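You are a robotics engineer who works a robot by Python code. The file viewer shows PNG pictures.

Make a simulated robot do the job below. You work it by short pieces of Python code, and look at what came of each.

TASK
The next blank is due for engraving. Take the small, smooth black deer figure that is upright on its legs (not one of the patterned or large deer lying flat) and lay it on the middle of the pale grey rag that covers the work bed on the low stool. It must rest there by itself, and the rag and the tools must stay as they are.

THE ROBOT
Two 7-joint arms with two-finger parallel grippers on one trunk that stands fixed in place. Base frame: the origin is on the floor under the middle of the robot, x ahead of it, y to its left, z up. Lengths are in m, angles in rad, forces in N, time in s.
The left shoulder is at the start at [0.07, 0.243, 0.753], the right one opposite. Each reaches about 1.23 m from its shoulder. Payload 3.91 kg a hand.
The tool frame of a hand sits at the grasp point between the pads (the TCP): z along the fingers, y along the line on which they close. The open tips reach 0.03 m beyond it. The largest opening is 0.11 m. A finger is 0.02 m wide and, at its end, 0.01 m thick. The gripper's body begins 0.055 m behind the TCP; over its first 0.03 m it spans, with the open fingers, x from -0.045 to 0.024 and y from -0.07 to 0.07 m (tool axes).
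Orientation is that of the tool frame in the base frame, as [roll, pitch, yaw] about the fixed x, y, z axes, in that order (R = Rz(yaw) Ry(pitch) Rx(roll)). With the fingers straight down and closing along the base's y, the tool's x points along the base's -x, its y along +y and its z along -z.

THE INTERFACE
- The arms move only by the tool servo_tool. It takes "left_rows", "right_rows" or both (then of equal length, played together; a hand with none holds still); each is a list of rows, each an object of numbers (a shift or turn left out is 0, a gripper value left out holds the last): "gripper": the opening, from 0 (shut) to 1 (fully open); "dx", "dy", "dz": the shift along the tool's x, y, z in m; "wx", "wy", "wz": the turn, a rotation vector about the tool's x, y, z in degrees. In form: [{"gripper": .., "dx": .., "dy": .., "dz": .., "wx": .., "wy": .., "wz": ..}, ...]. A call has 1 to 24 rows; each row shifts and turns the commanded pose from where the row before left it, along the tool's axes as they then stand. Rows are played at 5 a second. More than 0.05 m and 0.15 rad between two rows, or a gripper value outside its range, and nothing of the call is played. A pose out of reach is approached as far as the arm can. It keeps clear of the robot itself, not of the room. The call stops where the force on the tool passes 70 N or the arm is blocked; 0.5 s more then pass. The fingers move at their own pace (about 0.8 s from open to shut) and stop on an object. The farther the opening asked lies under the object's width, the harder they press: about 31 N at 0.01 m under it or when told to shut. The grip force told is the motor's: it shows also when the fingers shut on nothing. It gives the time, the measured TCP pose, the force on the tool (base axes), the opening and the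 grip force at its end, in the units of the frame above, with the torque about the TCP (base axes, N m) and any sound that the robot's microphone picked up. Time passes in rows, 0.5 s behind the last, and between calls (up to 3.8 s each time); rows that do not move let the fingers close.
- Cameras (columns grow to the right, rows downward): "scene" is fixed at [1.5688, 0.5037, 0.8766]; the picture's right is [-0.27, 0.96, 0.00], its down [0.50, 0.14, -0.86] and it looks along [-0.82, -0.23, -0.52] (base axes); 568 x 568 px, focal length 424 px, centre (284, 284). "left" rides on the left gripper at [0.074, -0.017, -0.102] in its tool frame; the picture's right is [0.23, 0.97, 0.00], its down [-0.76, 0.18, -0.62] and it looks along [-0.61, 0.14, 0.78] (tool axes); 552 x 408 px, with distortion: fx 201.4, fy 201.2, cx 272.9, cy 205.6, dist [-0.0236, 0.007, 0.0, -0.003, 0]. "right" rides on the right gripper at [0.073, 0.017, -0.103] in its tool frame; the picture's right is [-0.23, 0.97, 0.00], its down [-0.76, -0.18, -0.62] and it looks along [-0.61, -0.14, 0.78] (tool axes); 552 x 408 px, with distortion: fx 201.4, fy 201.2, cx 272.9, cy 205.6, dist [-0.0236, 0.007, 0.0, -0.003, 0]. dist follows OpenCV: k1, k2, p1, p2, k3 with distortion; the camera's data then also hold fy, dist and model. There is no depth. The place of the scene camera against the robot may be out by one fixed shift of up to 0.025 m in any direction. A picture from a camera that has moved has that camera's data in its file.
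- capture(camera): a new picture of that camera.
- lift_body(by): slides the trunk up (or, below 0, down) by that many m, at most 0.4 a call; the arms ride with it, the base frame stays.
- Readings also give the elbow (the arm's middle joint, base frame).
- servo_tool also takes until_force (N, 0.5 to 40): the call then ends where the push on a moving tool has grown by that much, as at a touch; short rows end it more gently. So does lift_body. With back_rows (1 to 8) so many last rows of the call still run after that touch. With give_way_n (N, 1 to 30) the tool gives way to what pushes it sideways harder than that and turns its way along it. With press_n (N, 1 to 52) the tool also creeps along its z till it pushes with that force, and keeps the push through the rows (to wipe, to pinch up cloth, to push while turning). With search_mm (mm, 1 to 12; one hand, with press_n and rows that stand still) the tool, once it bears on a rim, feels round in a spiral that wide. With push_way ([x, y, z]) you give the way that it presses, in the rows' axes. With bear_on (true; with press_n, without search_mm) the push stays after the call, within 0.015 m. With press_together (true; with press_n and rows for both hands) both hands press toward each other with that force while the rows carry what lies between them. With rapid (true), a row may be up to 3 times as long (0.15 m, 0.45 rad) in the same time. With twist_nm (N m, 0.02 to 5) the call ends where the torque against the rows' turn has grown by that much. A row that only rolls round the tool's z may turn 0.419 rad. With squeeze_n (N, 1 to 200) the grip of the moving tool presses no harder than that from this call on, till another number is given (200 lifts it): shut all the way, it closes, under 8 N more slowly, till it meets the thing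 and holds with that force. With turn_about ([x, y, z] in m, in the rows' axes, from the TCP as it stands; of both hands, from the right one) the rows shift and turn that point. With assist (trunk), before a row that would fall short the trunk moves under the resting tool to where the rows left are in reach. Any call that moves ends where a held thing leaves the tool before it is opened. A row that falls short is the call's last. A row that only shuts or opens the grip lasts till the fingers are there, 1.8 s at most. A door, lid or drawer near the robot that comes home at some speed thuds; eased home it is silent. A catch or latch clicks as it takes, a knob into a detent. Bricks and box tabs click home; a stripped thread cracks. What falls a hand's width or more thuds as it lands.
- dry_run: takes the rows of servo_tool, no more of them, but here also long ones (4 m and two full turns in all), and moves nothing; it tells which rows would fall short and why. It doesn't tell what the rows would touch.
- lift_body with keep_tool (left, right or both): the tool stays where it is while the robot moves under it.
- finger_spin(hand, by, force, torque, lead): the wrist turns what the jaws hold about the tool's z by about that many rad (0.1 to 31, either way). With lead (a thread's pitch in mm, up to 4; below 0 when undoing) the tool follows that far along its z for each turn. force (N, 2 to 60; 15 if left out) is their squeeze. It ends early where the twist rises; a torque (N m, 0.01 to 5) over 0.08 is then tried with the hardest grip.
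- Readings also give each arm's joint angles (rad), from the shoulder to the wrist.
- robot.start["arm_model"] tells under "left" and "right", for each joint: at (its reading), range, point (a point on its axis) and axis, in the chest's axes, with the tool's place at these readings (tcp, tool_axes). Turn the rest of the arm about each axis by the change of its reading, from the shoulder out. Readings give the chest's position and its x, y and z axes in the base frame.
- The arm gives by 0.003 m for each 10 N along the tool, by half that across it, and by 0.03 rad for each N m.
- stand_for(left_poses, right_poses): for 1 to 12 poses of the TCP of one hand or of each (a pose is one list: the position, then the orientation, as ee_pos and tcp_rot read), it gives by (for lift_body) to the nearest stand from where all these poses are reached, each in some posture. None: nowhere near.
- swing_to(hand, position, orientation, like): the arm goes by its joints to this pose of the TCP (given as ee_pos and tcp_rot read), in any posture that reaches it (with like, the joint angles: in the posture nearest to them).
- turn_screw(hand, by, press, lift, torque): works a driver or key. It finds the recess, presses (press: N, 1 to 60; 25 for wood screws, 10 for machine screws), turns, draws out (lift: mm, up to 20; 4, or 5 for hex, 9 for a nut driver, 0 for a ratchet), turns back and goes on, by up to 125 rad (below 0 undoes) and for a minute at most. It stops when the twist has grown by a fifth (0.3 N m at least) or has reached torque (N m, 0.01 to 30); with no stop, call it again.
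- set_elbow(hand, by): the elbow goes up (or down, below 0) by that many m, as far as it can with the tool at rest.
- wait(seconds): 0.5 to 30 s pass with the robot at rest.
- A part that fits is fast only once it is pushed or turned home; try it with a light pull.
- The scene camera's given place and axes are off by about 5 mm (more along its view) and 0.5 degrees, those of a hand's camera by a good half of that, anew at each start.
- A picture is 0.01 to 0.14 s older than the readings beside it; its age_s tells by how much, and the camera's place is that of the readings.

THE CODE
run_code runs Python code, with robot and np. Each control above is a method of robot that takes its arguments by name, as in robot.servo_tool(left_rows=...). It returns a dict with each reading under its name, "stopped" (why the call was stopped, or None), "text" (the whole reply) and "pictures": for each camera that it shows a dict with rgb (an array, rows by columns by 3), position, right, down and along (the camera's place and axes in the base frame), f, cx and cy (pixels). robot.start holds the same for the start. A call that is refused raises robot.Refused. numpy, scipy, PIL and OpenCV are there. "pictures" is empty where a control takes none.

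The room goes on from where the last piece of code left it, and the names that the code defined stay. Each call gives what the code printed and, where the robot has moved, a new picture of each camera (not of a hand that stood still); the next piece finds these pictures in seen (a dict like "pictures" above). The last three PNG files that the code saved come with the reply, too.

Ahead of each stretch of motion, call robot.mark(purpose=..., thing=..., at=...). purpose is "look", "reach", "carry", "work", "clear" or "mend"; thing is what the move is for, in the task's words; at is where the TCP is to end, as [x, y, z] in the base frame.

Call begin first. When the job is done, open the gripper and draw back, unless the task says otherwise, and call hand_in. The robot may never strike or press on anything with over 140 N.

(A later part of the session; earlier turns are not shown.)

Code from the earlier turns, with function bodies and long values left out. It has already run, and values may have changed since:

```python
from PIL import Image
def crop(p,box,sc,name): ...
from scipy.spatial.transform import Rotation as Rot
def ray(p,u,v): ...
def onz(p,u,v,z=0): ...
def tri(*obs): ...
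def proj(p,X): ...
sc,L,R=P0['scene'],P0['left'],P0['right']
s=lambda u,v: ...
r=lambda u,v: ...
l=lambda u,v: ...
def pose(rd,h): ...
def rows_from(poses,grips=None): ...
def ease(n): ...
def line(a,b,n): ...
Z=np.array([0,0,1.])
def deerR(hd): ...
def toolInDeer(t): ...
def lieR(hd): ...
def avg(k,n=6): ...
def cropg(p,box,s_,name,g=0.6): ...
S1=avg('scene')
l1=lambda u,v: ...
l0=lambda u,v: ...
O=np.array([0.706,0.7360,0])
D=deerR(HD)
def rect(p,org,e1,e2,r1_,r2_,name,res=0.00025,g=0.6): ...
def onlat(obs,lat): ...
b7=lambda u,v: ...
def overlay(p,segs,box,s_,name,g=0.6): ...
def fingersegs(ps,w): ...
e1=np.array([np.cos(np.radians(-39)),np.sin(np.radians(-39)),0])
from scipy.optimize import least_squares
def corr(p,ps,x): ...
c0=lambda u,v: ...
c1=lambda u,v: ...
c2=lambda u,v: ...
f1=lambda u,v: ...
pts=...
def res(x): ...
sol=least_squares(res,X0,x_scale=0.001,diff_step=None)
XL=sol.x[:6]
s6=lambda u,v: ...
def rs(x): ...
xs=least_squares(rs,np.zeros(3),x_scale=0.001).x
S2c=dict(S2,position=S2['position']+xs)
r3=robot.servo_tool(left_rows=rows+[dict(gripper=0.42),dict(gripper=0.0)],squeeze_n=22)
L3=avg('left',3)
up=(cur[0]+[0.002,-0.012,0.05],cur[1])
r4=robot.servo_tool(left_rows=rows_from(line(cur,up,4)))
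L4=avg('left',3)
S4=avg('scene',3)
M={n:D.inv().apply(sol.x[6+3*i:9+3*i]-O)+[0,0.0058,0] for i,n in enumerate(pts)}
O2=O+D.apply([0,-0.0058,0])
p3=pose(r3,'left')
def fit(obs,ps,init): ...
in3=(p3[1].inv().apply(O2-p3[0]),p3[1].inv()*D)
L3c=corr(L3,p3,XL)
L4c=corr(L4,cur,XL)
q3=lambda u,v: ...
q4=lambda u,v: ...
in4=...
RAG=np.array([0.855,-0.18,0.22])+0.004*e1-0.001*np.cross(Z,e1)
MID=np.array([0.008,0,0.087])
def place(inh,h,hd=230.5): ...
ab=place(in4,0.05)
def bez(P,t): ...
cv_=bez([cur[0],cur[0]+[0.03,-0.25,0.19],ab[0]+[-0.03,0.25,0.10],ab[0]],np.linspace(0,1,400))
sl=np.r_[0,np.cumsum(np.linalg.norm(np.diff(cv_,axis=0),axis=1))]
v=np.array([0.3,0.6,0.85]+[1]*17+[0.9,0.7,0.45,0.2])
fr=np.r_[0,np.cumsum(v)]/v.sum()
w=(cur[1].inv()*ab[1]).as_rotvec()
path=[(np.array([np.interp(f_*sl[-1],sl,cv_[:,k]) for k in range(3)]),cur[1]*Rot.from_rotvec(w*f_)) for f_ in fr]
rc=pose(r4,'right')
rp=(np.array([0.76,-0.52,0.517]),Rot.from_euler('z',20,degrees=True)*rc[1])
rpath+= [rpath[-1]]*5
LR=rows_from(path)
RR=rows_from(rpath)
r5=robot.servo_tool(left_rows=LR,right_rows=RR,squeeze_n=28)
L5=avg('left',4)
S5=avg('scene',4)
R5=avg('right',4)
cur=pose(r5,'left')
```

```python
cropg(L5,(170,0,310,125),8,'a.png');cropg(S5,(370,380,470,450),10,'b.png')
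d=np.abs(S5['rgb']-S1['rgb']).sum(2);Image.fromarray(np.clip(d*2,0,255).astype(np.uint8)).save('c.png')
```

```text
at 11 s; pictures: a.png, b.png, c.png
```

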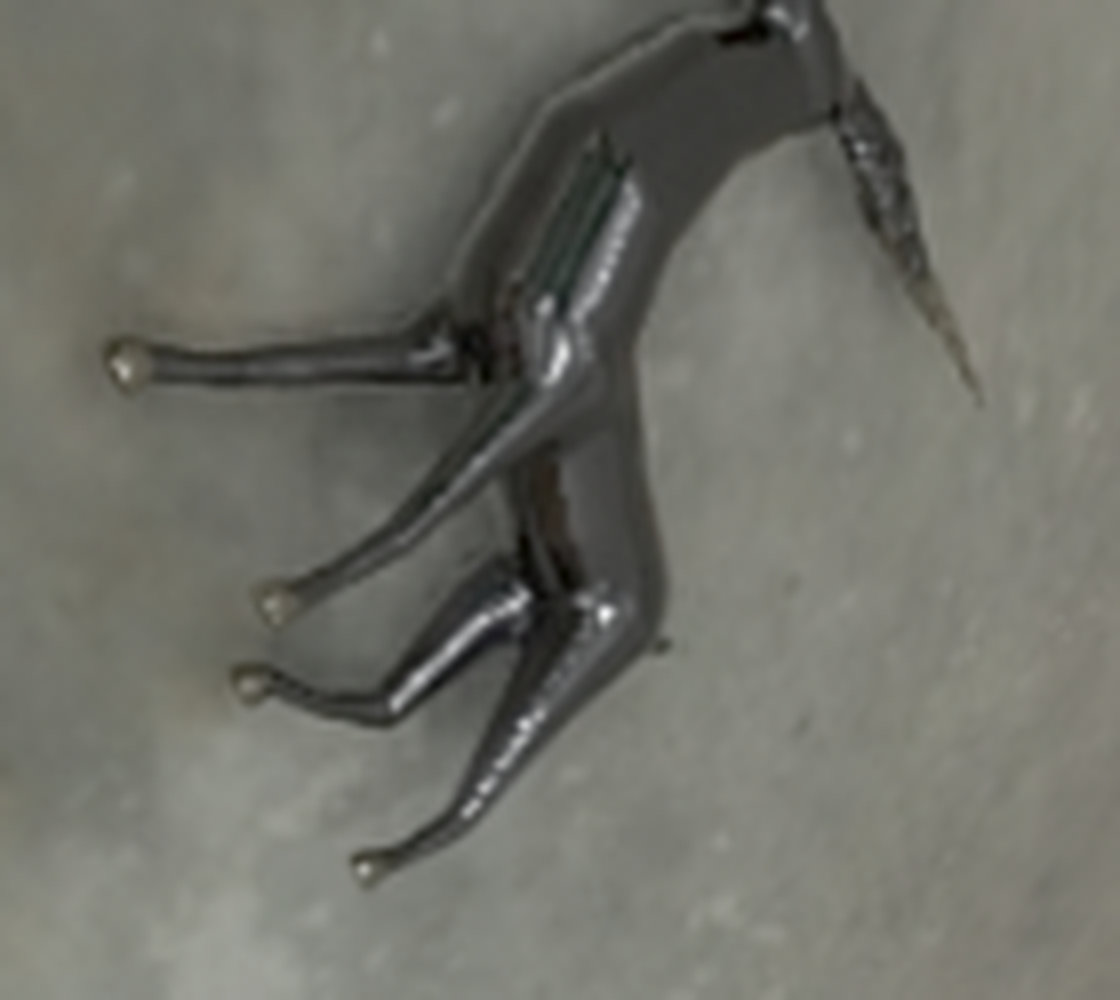

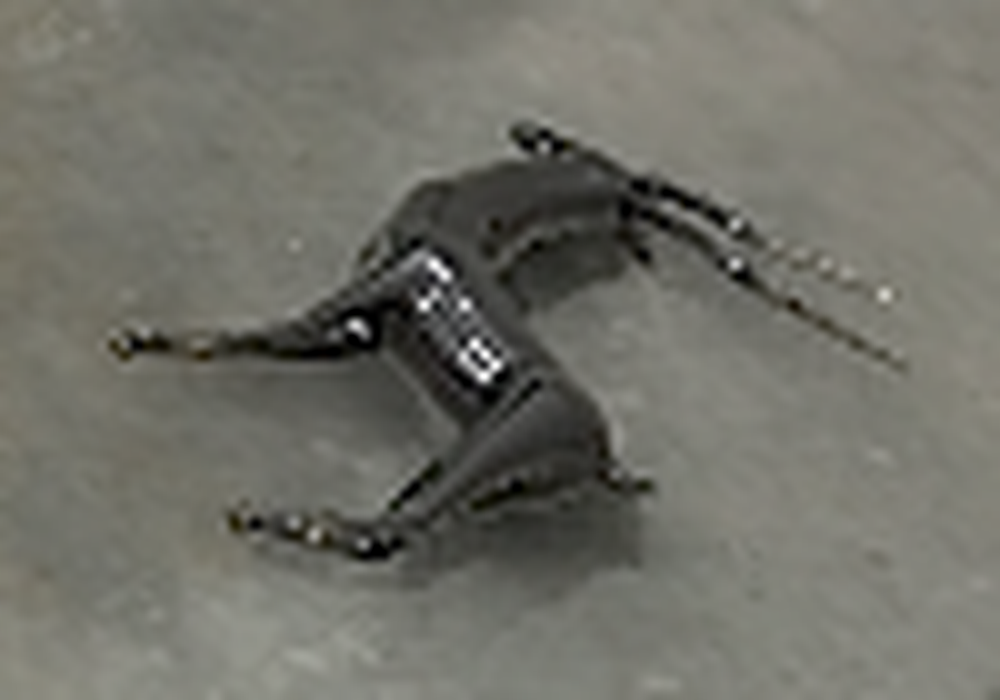

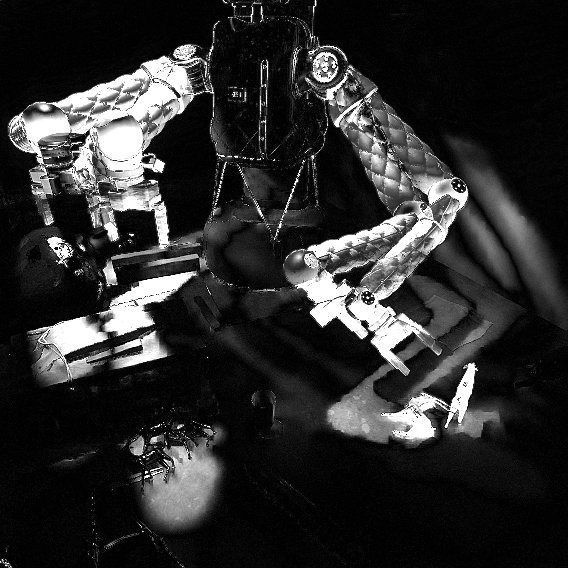

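```python
L5c=corr(L5,cur,XL);S5c=dict(S5,position=S5['position']+xs)
def fitw(obs,init):
    def f(x):
        Rd=init[1]*Rot.from_rotvec(x[3:]);t=init[0]+x[:3]
        return np.concatenate([(proj(p,t+Rd.apply(M[n]))[0]-uv)/s_ for p,n,uv,s_ in obs]),(t,Rd)
    so=least_squares(lambda x:f(x)[0],np.zeros(6),x_scale=0.001);print('res',np.round(so.fun,1));return f(so.x)[1]
q5=lambda u,v:np.array([170+u/8-.5,v/8-.5]);s5=lambda u,v:np.array([370+u/10-.5,380+v/10-.5])
obs5=[(L5c,n,q5(*uv),1) for n,uv in dict(FR=(128,364),FL=(276,603),HR=(250,683),HL=(368,867),tail=(668,645)).items()]+[(S5c,n,s5(*uv),1) for n,uv in dict(FR=(120,345),FL=(200,349),HL=(312,533),HR=(238,521),muz=(517,130),tail=(653,487)).items()]
W=fitw(obs5,(np.array([0.76,0.55,0.017]),lieR(180)))
print(W[0],W[1].as_matrix());BC=np.array([-0.002,0,0.079]);print(W[0]+W[1].apply(BC))
for n in M: print(n,W[0]+W[1].apply(M[n]))
```

```text
res [ 0.8  0.5 -0.4  0.2 -0.1 -0.4 -0.7 -0.3  0.2 -0.2  1.1  0.  -0.8 -0.1
  0.  -0.5  0.5 -0.1 -0.4  0.7 -0.4 -0.2]
[0.7929 0.577  0.0217] [[-0.8414 -0.0133 -0.5402]
 [-0.5399 -0.0224  0.8415]
 [-0.0233  0.9997  0.0117]]
[0.7519 0.6445 0.0226]
HL [0.8273 0.6034 0.0361]
HR [0.8046 0.5891 0.0079]
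FL [0.7777 0.5715 0.0357]
FR [0.7548 0.5575 0.008 ]
muz [0.6618 0.6519 0.0192]
tail [0.7792 0.6848 0.0231]
hornL [0.7133 0.742  0.0367]
hornR [0.7073 0.7525 0.0073]
at 11 s; pictures: none, as the robot has not moved
```

```python
hd2=np.degrees(np.arctan2(*W[1].apply([1,0,0])[[1,0]]))
Rg2=deerR(hd2)*toolInDeer(0)
b=W[0]+W[1].apply(BC);pre3=(np.array([b[0],b[1],0.088]),Rg2)
n=11
rows=rows_from(line(cur,pre3,n),list(np.minimum(np.linspace(0,1,n+1)[1:],0.54)))
print(robot.dry_run(left_rows=rows)['text'])
robot.mark(purpose='mend',thing='small smooth black deer figure',at=[float(x) for x in pre3[0]])
r6=robot.servo_tool(left_rows=rows)
print(r6['text'],pre3[0])
L6=avg('left',5);S6=avg('scene',5);cur=pose(r6,'left');L6c=corr(L6,cur,XL);S6c=dict(S6,position=S6['position']+xs)
cropg(L6,(170,50,410,240),5,'a.png');cropg(S6,(360,320,490,450),8,'c.png')
rect(L6c,W[0],W[1].apply([1,0,0]),W[1].apply(Z),(-0.11,0.11),(-0.02,0.22),'b.png')
```

```text
every row is in reach
time: 14.2
left_ee_pos: [0.7517, 0.6445, 0.0871]
left_tcp_rot: [3.141, -0.001, -2.568]
left_wrist_force: [0.4, -1.6, 0.1]
left_torque: [0.0, -0.01, 0.01]
left_gripper_width: 0.0602
left_gripper_force: 0.0
left_joint angles: [0.361, 0.611, -0.124, 1.134, 0.618, -1.496, 0.424]
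left_elbow: [0.2592, 0.5476, 0.3498]
right_ee_pos: [0.8276, -0.198, 0.5155]
right_tcp_rot: [-3.136, -0.003, -3.016]
right_wrist_force: [-0.2, -0.2, -0.1]
right_torque: [0.01, 0.01, -0.02]
right_gripper_width: 0.1099
right_gripper_force: 0.1
right_joint angles: [1.216, 0.682, -1.141, 1.669, 1.306, -1.789, 0.77]
right_elbow: [0.488, -0.56, 0.617]
left joints allow a turn about the tool's z of: [3.665, -3.491]
trunk travel left (down, up): [-0.198, 0.742]
chest position: [0.0061, 0.0017, 0.752]
chest axes: [[1.0, 0.0, -0.0091], [0.0, 1.0, -0.0013], [0.0091, 0.0013, 1.0]] [0.7519 0.6445 0.088 ]
at 14 s; pictures: scene, left, a.png, c.png, b.png
```

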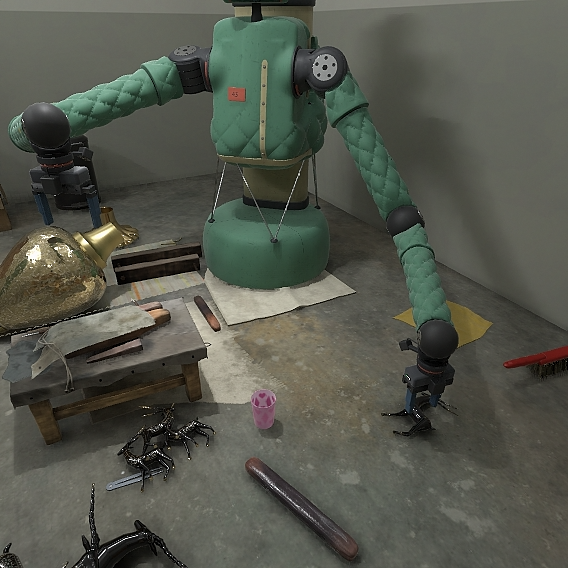

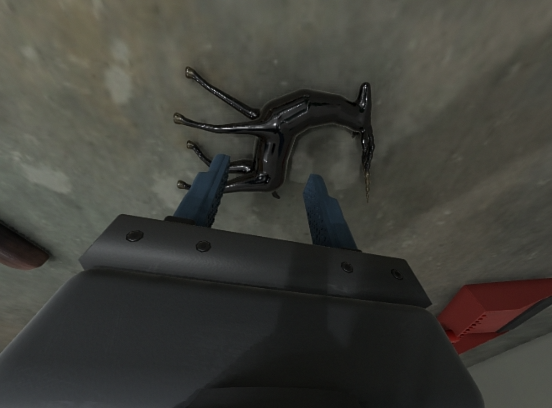

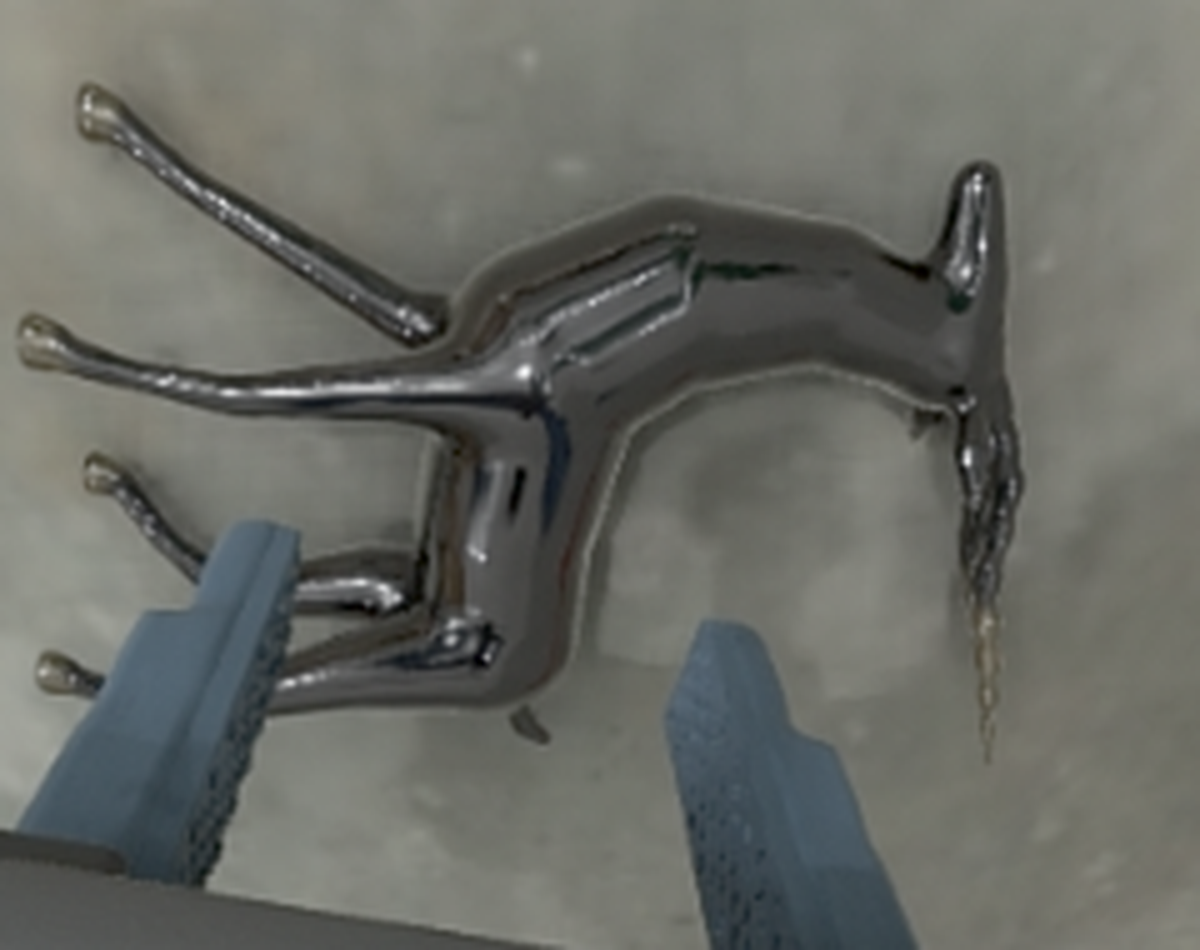

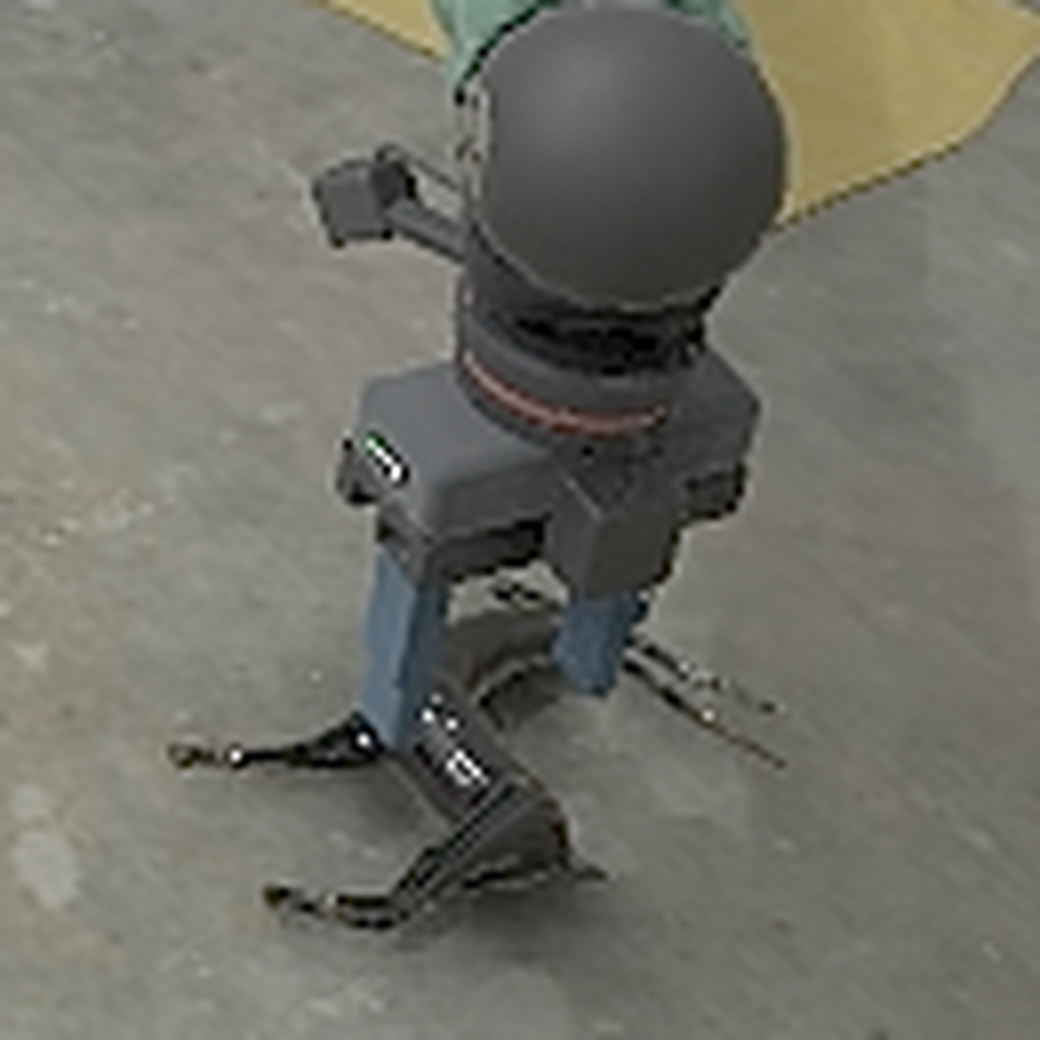

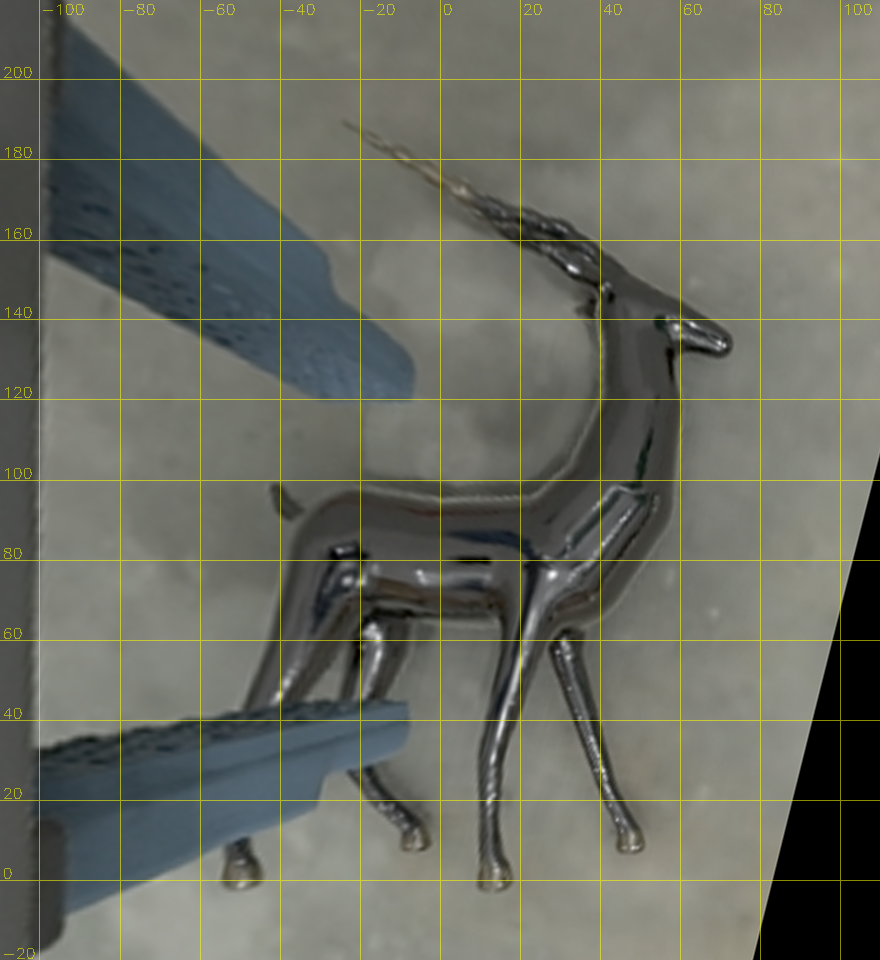

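```python
q6=lambda u,v:np.array([170+u/5-.5,50+v/5-.5])
obs6=[(L6c,n,q6(*uv),0.5) for n,uv in dict(FR=(99,112),FL=(41,342),HR=(100,473),HL=(54,673),tail=(548,742),muz=(982,163)).items()]
W6=fitw(obs6,W);print(W6[0]+W6[1].apply(BC),W6[1].as_matrix())
W2=fitw(obs6+[(p,n,uv,2) for p,n,uv,_ in obs5],W);print(W2[0]+W2[1].apply(BC),W2[1].as_matrix())
hd2=np.degrees(np.arctan2(*W2[1].apply([1,0,0])[[1,0]]))-1.5;print(hd2)
Rg2=deerR(hd2)*toolInDeer(0)
b=W[0]+W[1].apply([0.0025,0,0.0803]);print(b,W2[1].inv().apply(b-W2[0]),W6[1].inv().apply(b-W6[0]))
segs=[]
for z,th in ((0.012,0.01),(0.033,0.015)):
    for sg in(-1,1):
        y=sg*0.023;segs.append(np.array([b[0],b[1],z])+Rg2.apply([[.01,y,0],[-.01,y,0],[-.01,y+sg*th,0],[.01,y+sg*th,0],[.01,y,0]]))
overlay(L6c,segs+fingersegs(cur,r6['left_gripper_width']),(170,50,410,240),5,'a.png')
```

```text
res [ 0.6 -0.3 -0.6  0.2  0.4  0.2 -0.3  0.2  0.2 -0.5 -0.1  0.1]
[0.7486 0.6444 0.0203] [[-0.8429 -0.0227 -0.5376]
 [-0.5377 -0.0032  0.8431]
 [-0.0209  0.9997 -0.0095]]
res [ 0.5  0.  -0.9  0.4  0.4  0.3 -0.3  0.3  0.1 -0.3 -0.2  0.1  0.3 -1.3
 -0.1 -1.3 -0.2 -1.4 -0.3 -1.3 -0.1 -1.4  0.5 -0.4 -0.3 -0.4  0.  -0.7
  0.1 -0.4 -0.3  0.3 -0.4 -0.3]
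[0.7487 0.6444 0.0204] [[-0.8424 -0.0203 -0.5385]
 [-0.5385 -0.0053  0.8426]
 [-0.02    0.9998 -0.0065]]
-148.91212747195596
[0.7475 0.6432 0.0226] [-0.0004  0.0022  0.0786] [-0.0005  0.0022  0.0786]
at 14 s; pictures: a.png
```

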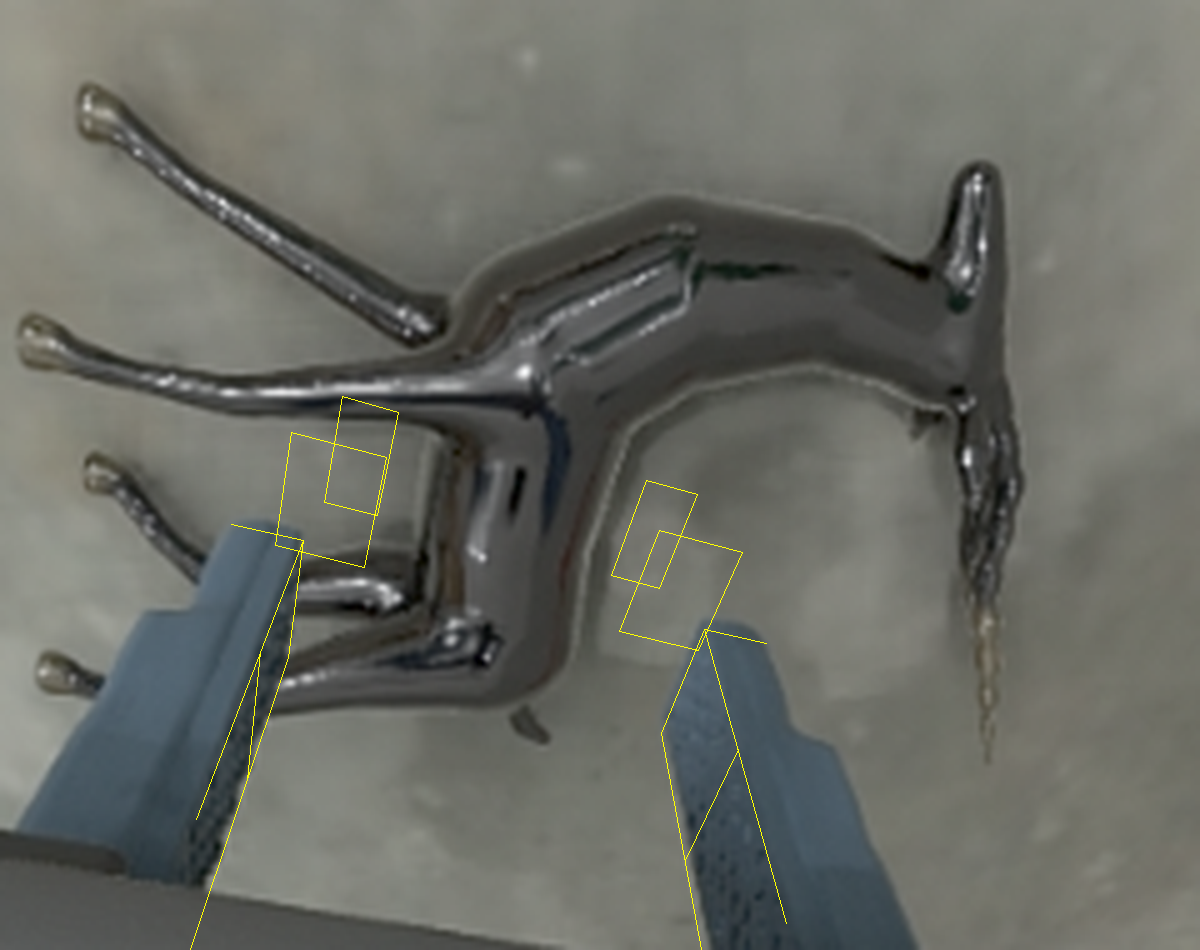

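```python
b=W[0]+W[1].apply([0.0012,0,0.0803]);g2=(np.array([b[0],b[1],0.032]),Rg2)
robot.mark(purpose='mend',thing='small smooth black deer figure',at=[float(x) for x in g2[0]])
r7=robot.servo_tool(left_rows=rows_from(line(cur,g2,6),[0.47,0.41,0.41,0.41,0.41,0.41]),until_force=6)
print(r7['text'],g2[0])
if r7['left_ee_pos'][2]<0.0355:
    r8=robot.servo_tool(left_rows=[dict(gripper=0.0)])
    print(r8['text'])
    cur=pose(r8,'left')
else: cur=pose(r7,'left')
L8=avg('left',4);S8=avg('scene',4)
cropg(L8,(130,50,450,270),4,'a.png');cropg(S8,(360,320,490,450),8,'c.png')
```

```text
time: 16.9
left_ee_pos: [0.7482, 0.646, 0.032]
left_tcp_rot: [3.137, -0.003, -2.6]
left_wrist_force: [0.4, -0.7, -0.2]
left_torque: [0.01, 0.0, -0.01]
left_gripper_width: 0.0457
left_gripper_force: 0.1
left_joint angles: [0.375, 0.579, -0.15, 1.016, 0.599, -1.396, 0.356]
left_elbow: [0.2733, 0.5326, 0.343]
right_ee_pos: [0.8277, -0.1979, 0.5154]
right_tcp_rot: [-3.136, -0.005, -3.016]
right_wrist_force: [-0.3, -0.4, 1.0]
right_torque: [0.0, -0.02, 0.02]
right_gripper_width: 0.1099
right_gripper_force: 0.2
right_joint angles: [1.216, 0.682, -1.141, 1.669, 1.306, -1.789, 0.77]
right_elbow: [0.488, -0.56, 0.617]
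left joints allow a turn about the tool's z of: [3.491, -3.316]
trunk travel left (down, up): [-0.198, 0.742]
chest position: [0.0061, 0.0017, 0.752]
chest axes: [[1.0, 0.0, -0.0092], [0.0, 1.0, -0.0013], [0.0092, 0.0013, 1.0]] [0.7486 0.6439 0.032 ]
time: 17.9
left_ee_pos: [0.7487, 0.6461, 0.0318]
left_tcp_rot: [3.137, -0.001, -2.6]
left_wrist_force: [0.8, -0.1, 0.3]
left_mean force: [0.14, 0.01, 0.53]
left_torque: [-0.04, 0.0, 0.02]
left_gripper_width: 0.0357
left_gripper_force: 30.4
left_joint angles: [0.377, 0.579, -0.15, 1.014, 0.599, -1.395, 0.354]
left_elbow: [0.2733, 0.5351, 0.3433]
right_ee_pos: [0.8277, -0.1979, 0.5154]
right_tcp_rot: [-3.136, -0.005, -3.016]
right_wrist_force: [0.2, 0.2, -0.9]
right_mean force: [0.1, -0.19, 0.07]
right_torque: [-0.03, 0.04, -0.02]
right_gripper_width: 0.1099
right_gripper_force: 0.1
right_joint angles: [1.216, 0.682, -1.141, 1.667, 1.306, -1.789, 0.77]
right_elbow: [0.488, -0.56, 0.617]
left joints allow a turn about the tool's z of: [3.491, -3.316]
trunk travel left (down, up): [-0.198, 0.742]
chest position: [0.0061, 0.0016, 0.752]
chest axes: [[1.0, 0.0, -0.0092], [0.0, 1.0, -0.0012], [0.0092, 0.0012, 1.0]]
at 18 s; pictures: scene, left, a.png, c.png
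```

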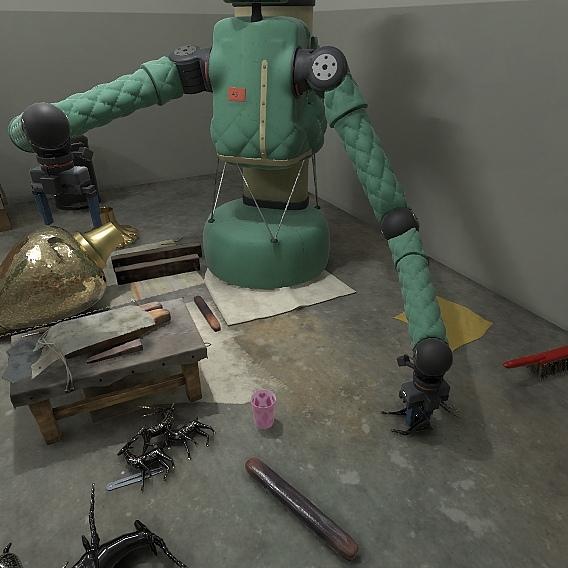

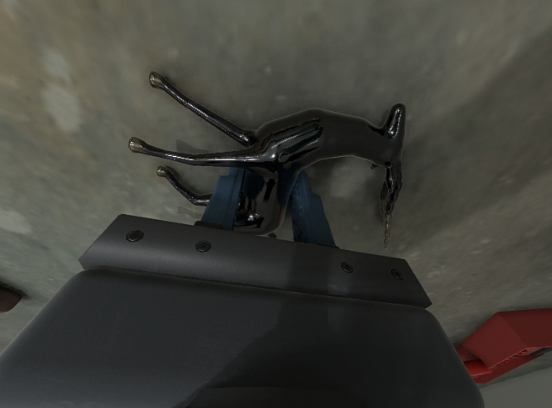

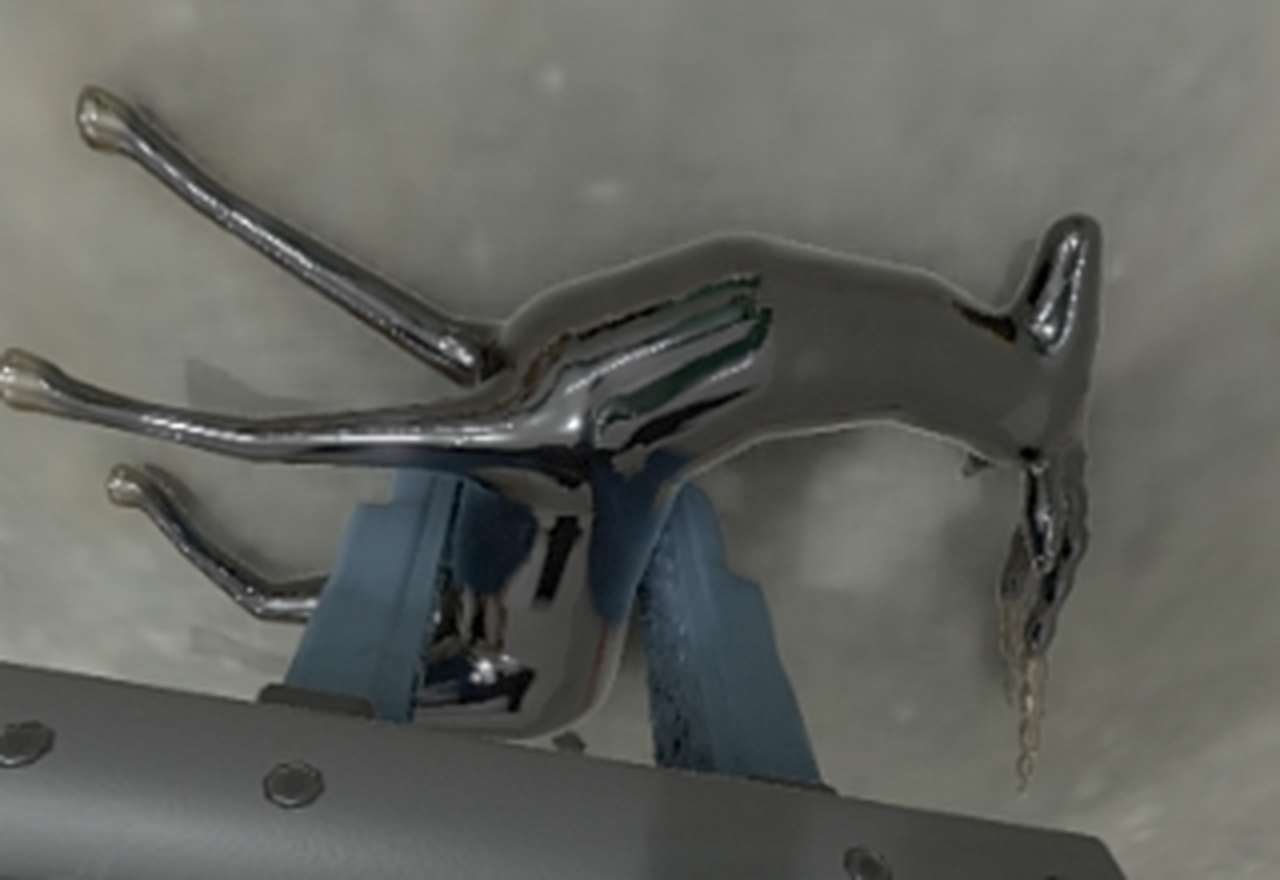

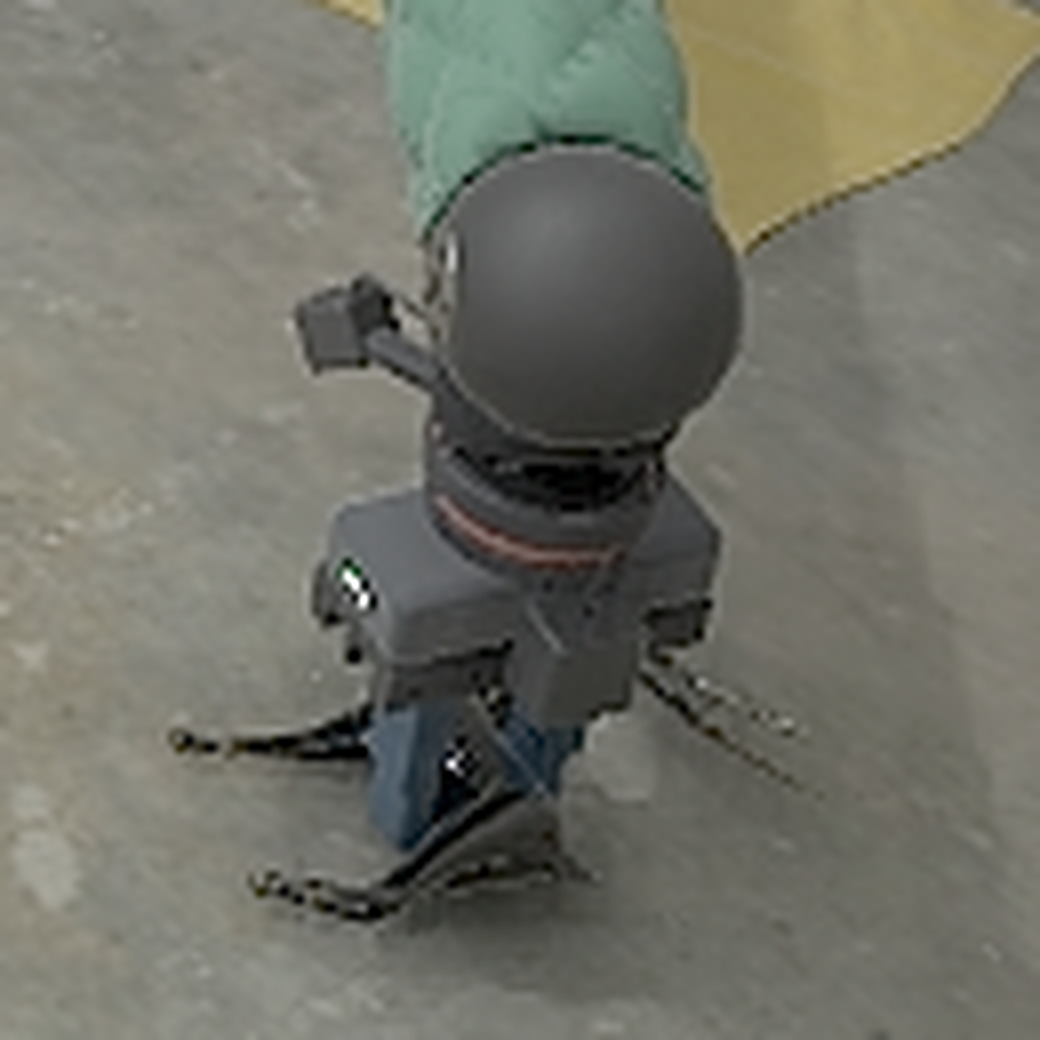

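```python
p8=cur
up=(cur[0]+[0,-0.003,0.025],cur[1])
robot.mark(purpose='carry',thing='small smooth black deer figure',at=[float(x) for x in up[0]])
r9=robot.servo_tool(left_rows=rows_from(line(cur,up,4)))
L9=avg('left',4)
r10=robot.wait(seconds=2)
L10=avg('left',4)
for r_ in (r9,r10): print({k:v for k,v in r_.items() if k.startswith('left_') or k in('time','stopped')})
cur=pose(r10,'left')
cropg(L9,(110,50,430,270),4,'a.png');cropg(L10,(110,50,430,270),4,'b.png')
```

```text
{'stopped': None, 'time': 19.0, 'left_ee_pos': [0.7483, 0.6434, 0.0575], 'left_tcp_rot': [3.139, 0.005, -2.601], 'left_wrist_force': [-0.6, -1.1, -4.0], 'left_torque': [0.0, -0.04, 0.0], 'left_gripper_width': 0.0357, 'left_gripper_force': 30.6, 'left_joint angles': [0.36, 0.595, -0.138, 1.087, 0.606, -1.443, 0.379], 'left_elbow': [0.2641, 0.5394, 0.3432]}
{'stopped': None, 'time': 21.0, 'left_ee_pos': [0.7491, 0.6427, 0.0568], 'left_tcp_rot': [3.139, 0.005, -2.601], 'left_wrist_force': [0.1, 0.4, -4.8], 'left_mean force': [-0.11, -0.02, -4.07], 'left_torque': [0.06, -0.06, -0.03], 'left_gripper_width': 0.0357, 'left_gripper_force': 30.5, 'left_joint angles': [0.36, 0.595, -0.14, 1.086, 0.606, -1.442, 0.379], 'left_elbow': [0.2641, 0.5394, 0.3432]}
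at 21 s; pictures: scene, left, a.png, b.png
```

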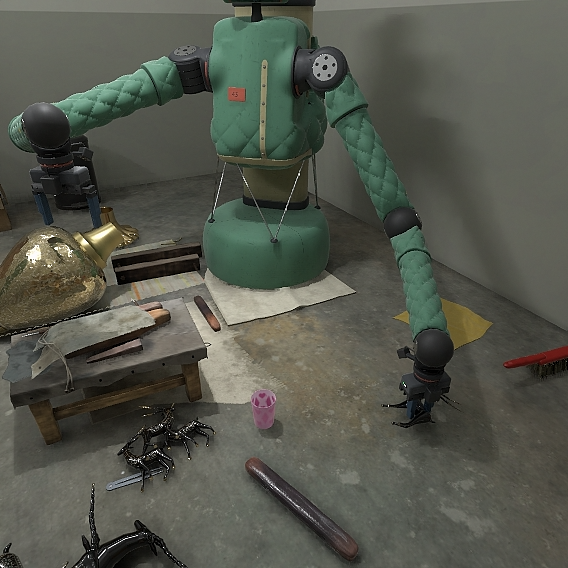

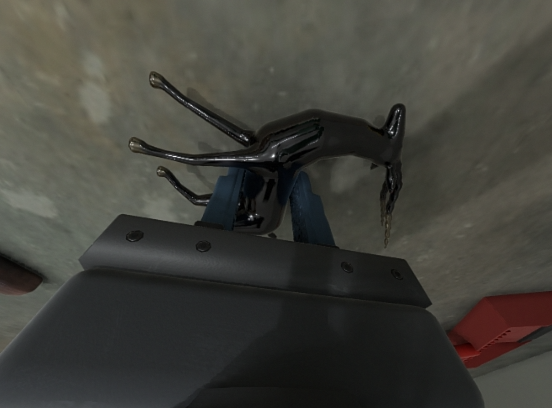

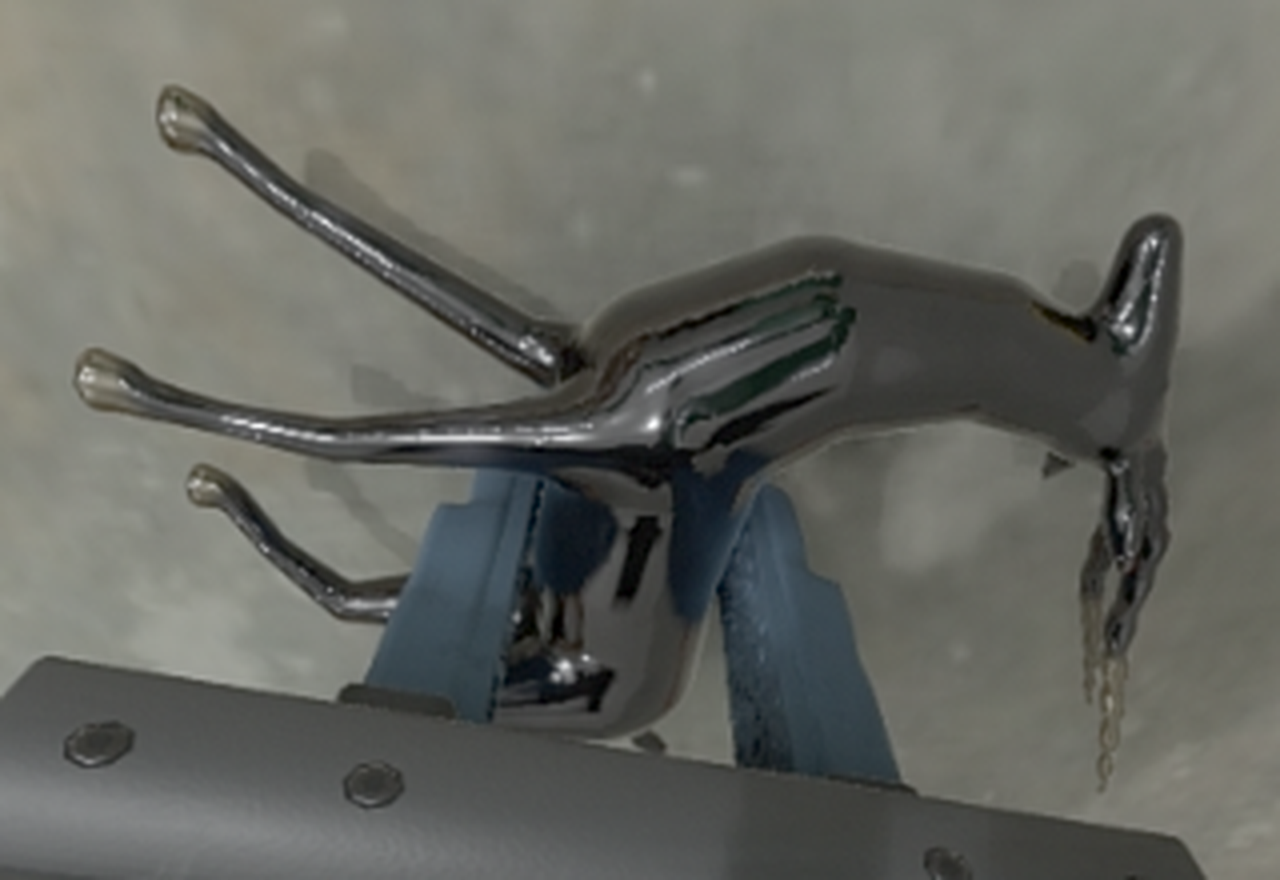

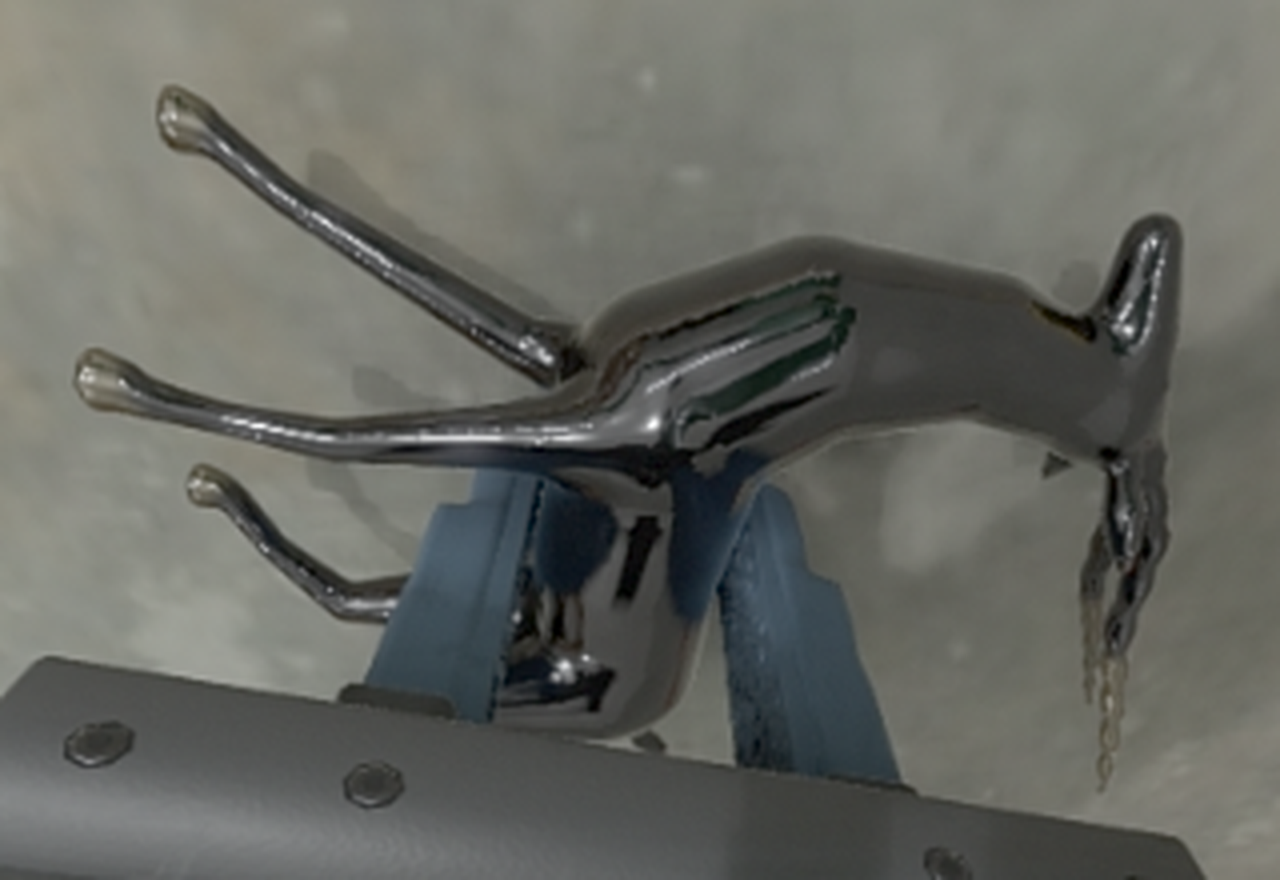

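```python
L10c=corr(L10,cur,XL)
q10=lambda u,v:np.array([110+u/4-.5,50+v/4-.5])
in8=(p8[1].inv().apply(W2[0]-p8[0]),p8[1].inv()*W2[1])
in10=fit([(L10c,n,q10(*uv),1) for n,uv in dict(FR=(182,120),FL=(102,380),HR=(205,485),muz=(1160,215)).items()],cur,in8)
print(in10[0]+in10[1].apply(BC),in10[1].as_matrix())
R10=avg('right',4);S10=avg('scene',4);S10c=dict(S10,position=S10['position']+xs)
rect(R10,RAG,e1,np.cross(Z,e1),(-0.17,0.2),(-0.14,0.14),'a.png',res=0.0004,g=0.9)
rect(S10c,RAG,e1,np.cross(Z,e1),(-0.17,0.2),(-0.14,0.14),'b.png',res=0.0004,g=0.9)
def place2(h,hd=230.5):
    Rd0=cur[1]*in10[1];hd0=np.degrees(np.arctan2(*Rd0.apply([1,0,0])[[1,0]]))
    Rt=Rot.from_euler('z',hd-hd0,degrees=True)*p8[1]
    p=RAG-Rt.apply(in10[0]+in10[1].apply(MID));p[2]=RAG[2]+p8[0][2]+h
    return p,Rt
ab=place2(0.045);print(ab[0],ab[1].as_euler('xyz'))
cv_=bez([cur[0],cur[0]+[0.0,-0.16,0.20],ab[0]+[-0.06,0.33,0.09],ab[0]],np.linspace(0,1,400))
sl=np.r_[0,np.cumsum(np.linalg.norm(np.diff(cv_,axis=0),axis=1))];print(sl[-1])
v=np.array([0.2,0.45,0.7,0.9]+[1]*16+[0.9,0.7,0.45,0.2]);fr=np.r_[0,np.cumsum(v)]/v.sum()
w=(cur[1].inv()*ab[1]).as_rotvec()
path=[(np.array([np.interp(f_*sl[-1],sl,cv_[:,k]) for k in range(3)]),cur[1]*Rot.from_rotvec(w*f_)) for f_ in fr]
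print(np.array([p[0] for p in path]))
rc=pose(r10,'right');rpath=line(rc,rp,15);rpath+=[rpath[-1]]*9
LR=rows_from(path);RR=rows_from(rpath)
print(robot.dry_run(left_rows=LR,right_rows=RR)['text'])
```

```text
fit [0.0014 0.0018 0.001 ] [-0.4686 -3.8452  0.1259] 0.45496146792997766
[0.0023 0.0002 0.0124] [[ 0.999   0.019  -0.0399]
 [ 0.0398  0.0023  0.9992]
 [ 0.0191 -0.9998  0.0016]]
[ 0.8716 -0.1789  0.2968] [ 3.137  -0.001  -2.2193]
0.9122566216656012
[[ 0.7491  0.6427  0.0568]
 [ 0.7491  0.6371  0.0637]
 [ 0.7494  0.6241  0.0789]
 [ 0.7502  0.6028  0.1017]
 [ 0.752   0.5738  0.1293]
 [ 0.7549  0.5398  0.1578]
 [ 0.7586  0.5041  0.184 ]
 [ 0.763   0.4669  0.208 ]
 [ 0.768   0.4284  0.2298]
 [ 0.7736  0.3888  0.2493]
 [ 0.7796  0.3483  0.2667]
 [ 0.786   0.3069  0.2818]
 [ 0.7928  0.2649  0.2948]
 [ 0.7999  0.2223  0.3055]
 [ 0.8073  0.1793  0.3139]
 [ 0.8148  0.1358  0.3202]
 [ 0.8225  0.0922  0.3241]
 [ 0.8303  0.0484  0.3258]
 [ 0.8382  0.0046  0.3252]
 [ 0.8461 -0.039   0.3222]
 [ 0.854  -0.0825  0.317 ]
 [ 0.8611 -0.1214  0.3103]
 [ 0.8666 -0.1513  0.3038]
 [ 0.87   -0.1705  0.2991]
 [ 0.8716 -0.1789  0.2968]]
every row is in reach
at 21 s; pictures: scene, a.png, b.png
```

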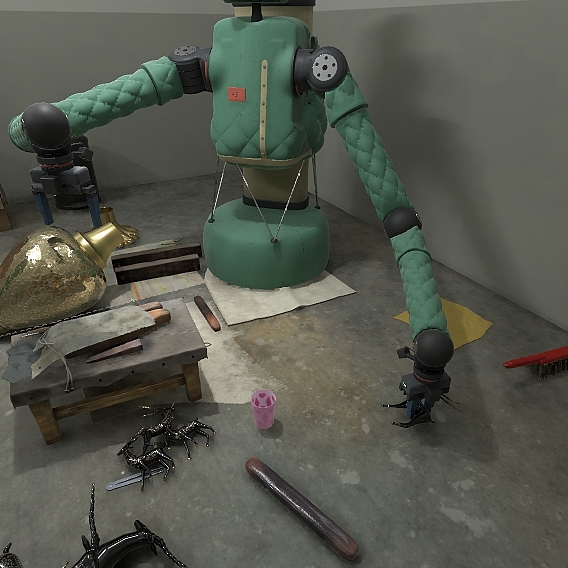

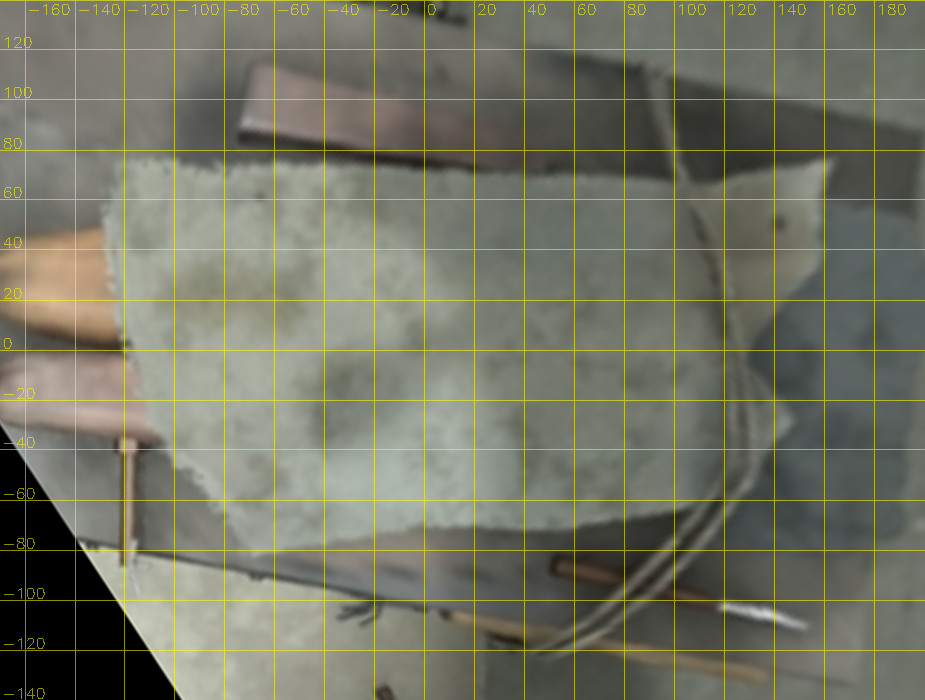

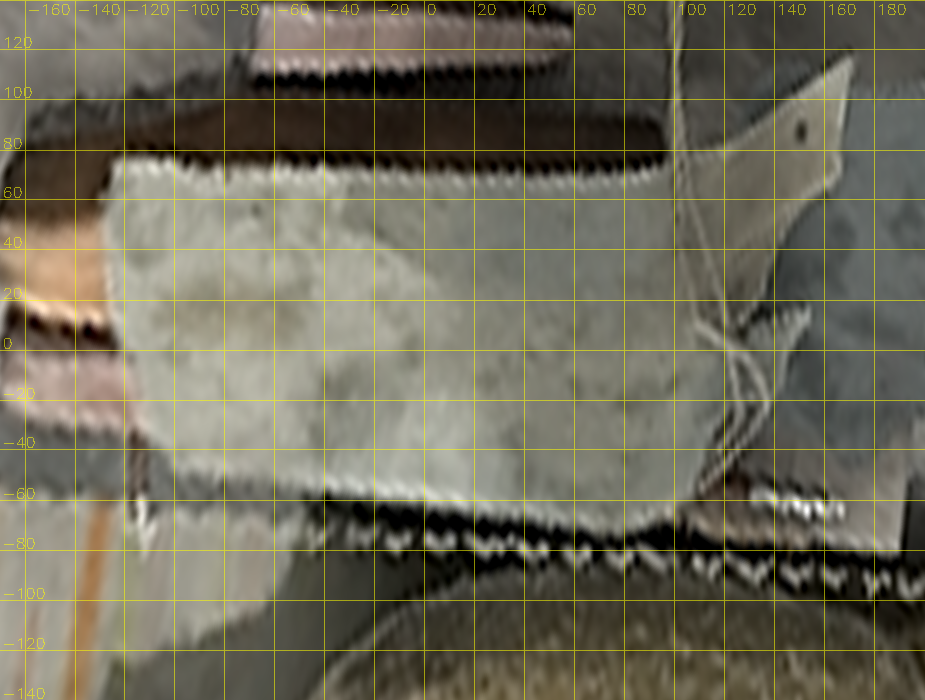

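```python
robot.mark(purpose='carry',thing='small smooth black deer figure',at=[float(x) for x in ab[0]])
r11=robot.servo_tool(left_rows=LR,right_rows=RR)
print(r11['text'],ab[0])
L11=avg('left',4);S11=avg('scene',4);R11=avg('right',4);cur=pose(r11,'left');L11c=corr(L11,cur,XL)
cropg(L11,(110,50,430,270),4,'a.png',0.8);cropg(S11,(0,220,230,450),4,'c.png',0.8)
rect(L11c,RAG+[0,0,0.002],e1,np.cross(Z,e1),(-0.17,0.2),(-0.14,0.14),'b.png',res=0.0004,g=0.9)
```

```text
time: 26.7
left_ee_pos: [0.8697, -0.1799, 0.3022]
left_tcp_rot: [3.137, -0.007, -2.221]
left_wrist_force: [0.7, 0.0, -3.9]
left_torque: [0.02, -0.06, 0.0]
left_gripper_width: 0.0357
left_gripper_force: 30.6
left_joint angles: [0.883, -0.11, -0.815, 1.065, 0.557, -1.766, 1.696]
left_elbow: [0.4985, 0.1567, 0.4331]
right_ee_pos: [0.76, -0.5209, 0.5185]
right_tcp_rot: [3.139, 0.002, -2.796]
right_wrist_force: [0.6, 1.4, 0.0]
right_torque: [-0.01, 0.0, 0.0]
right_gripper_width: 0.1099
right_gripper_force: 0.0
right_joint angles: [1.138, 1.161, -1.073, 1.717, 1.41, -1.682, 0.159]
right_elbow: [0.3002, -0.7242, 0.6628]
left joints allow a turn about the tool's z of: [4.887, -1.396]
right joints allow a turn about the tool's z of: [2.793, -3.142]
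trunk travel left (down, up): [-0.198, 0.742]
chest position: [0.0075, -0.0043, 0.7513]
chest axes: [[1.0, -0.0001, -0.01], [0.0001, 1.0, 0.0052], [0.01, -0.0052, 0.9999]] [ 0.8716 -0.1789  0.2968]
at 27 s; pictures: scene, right, left, a.png, c.png, b.png
```

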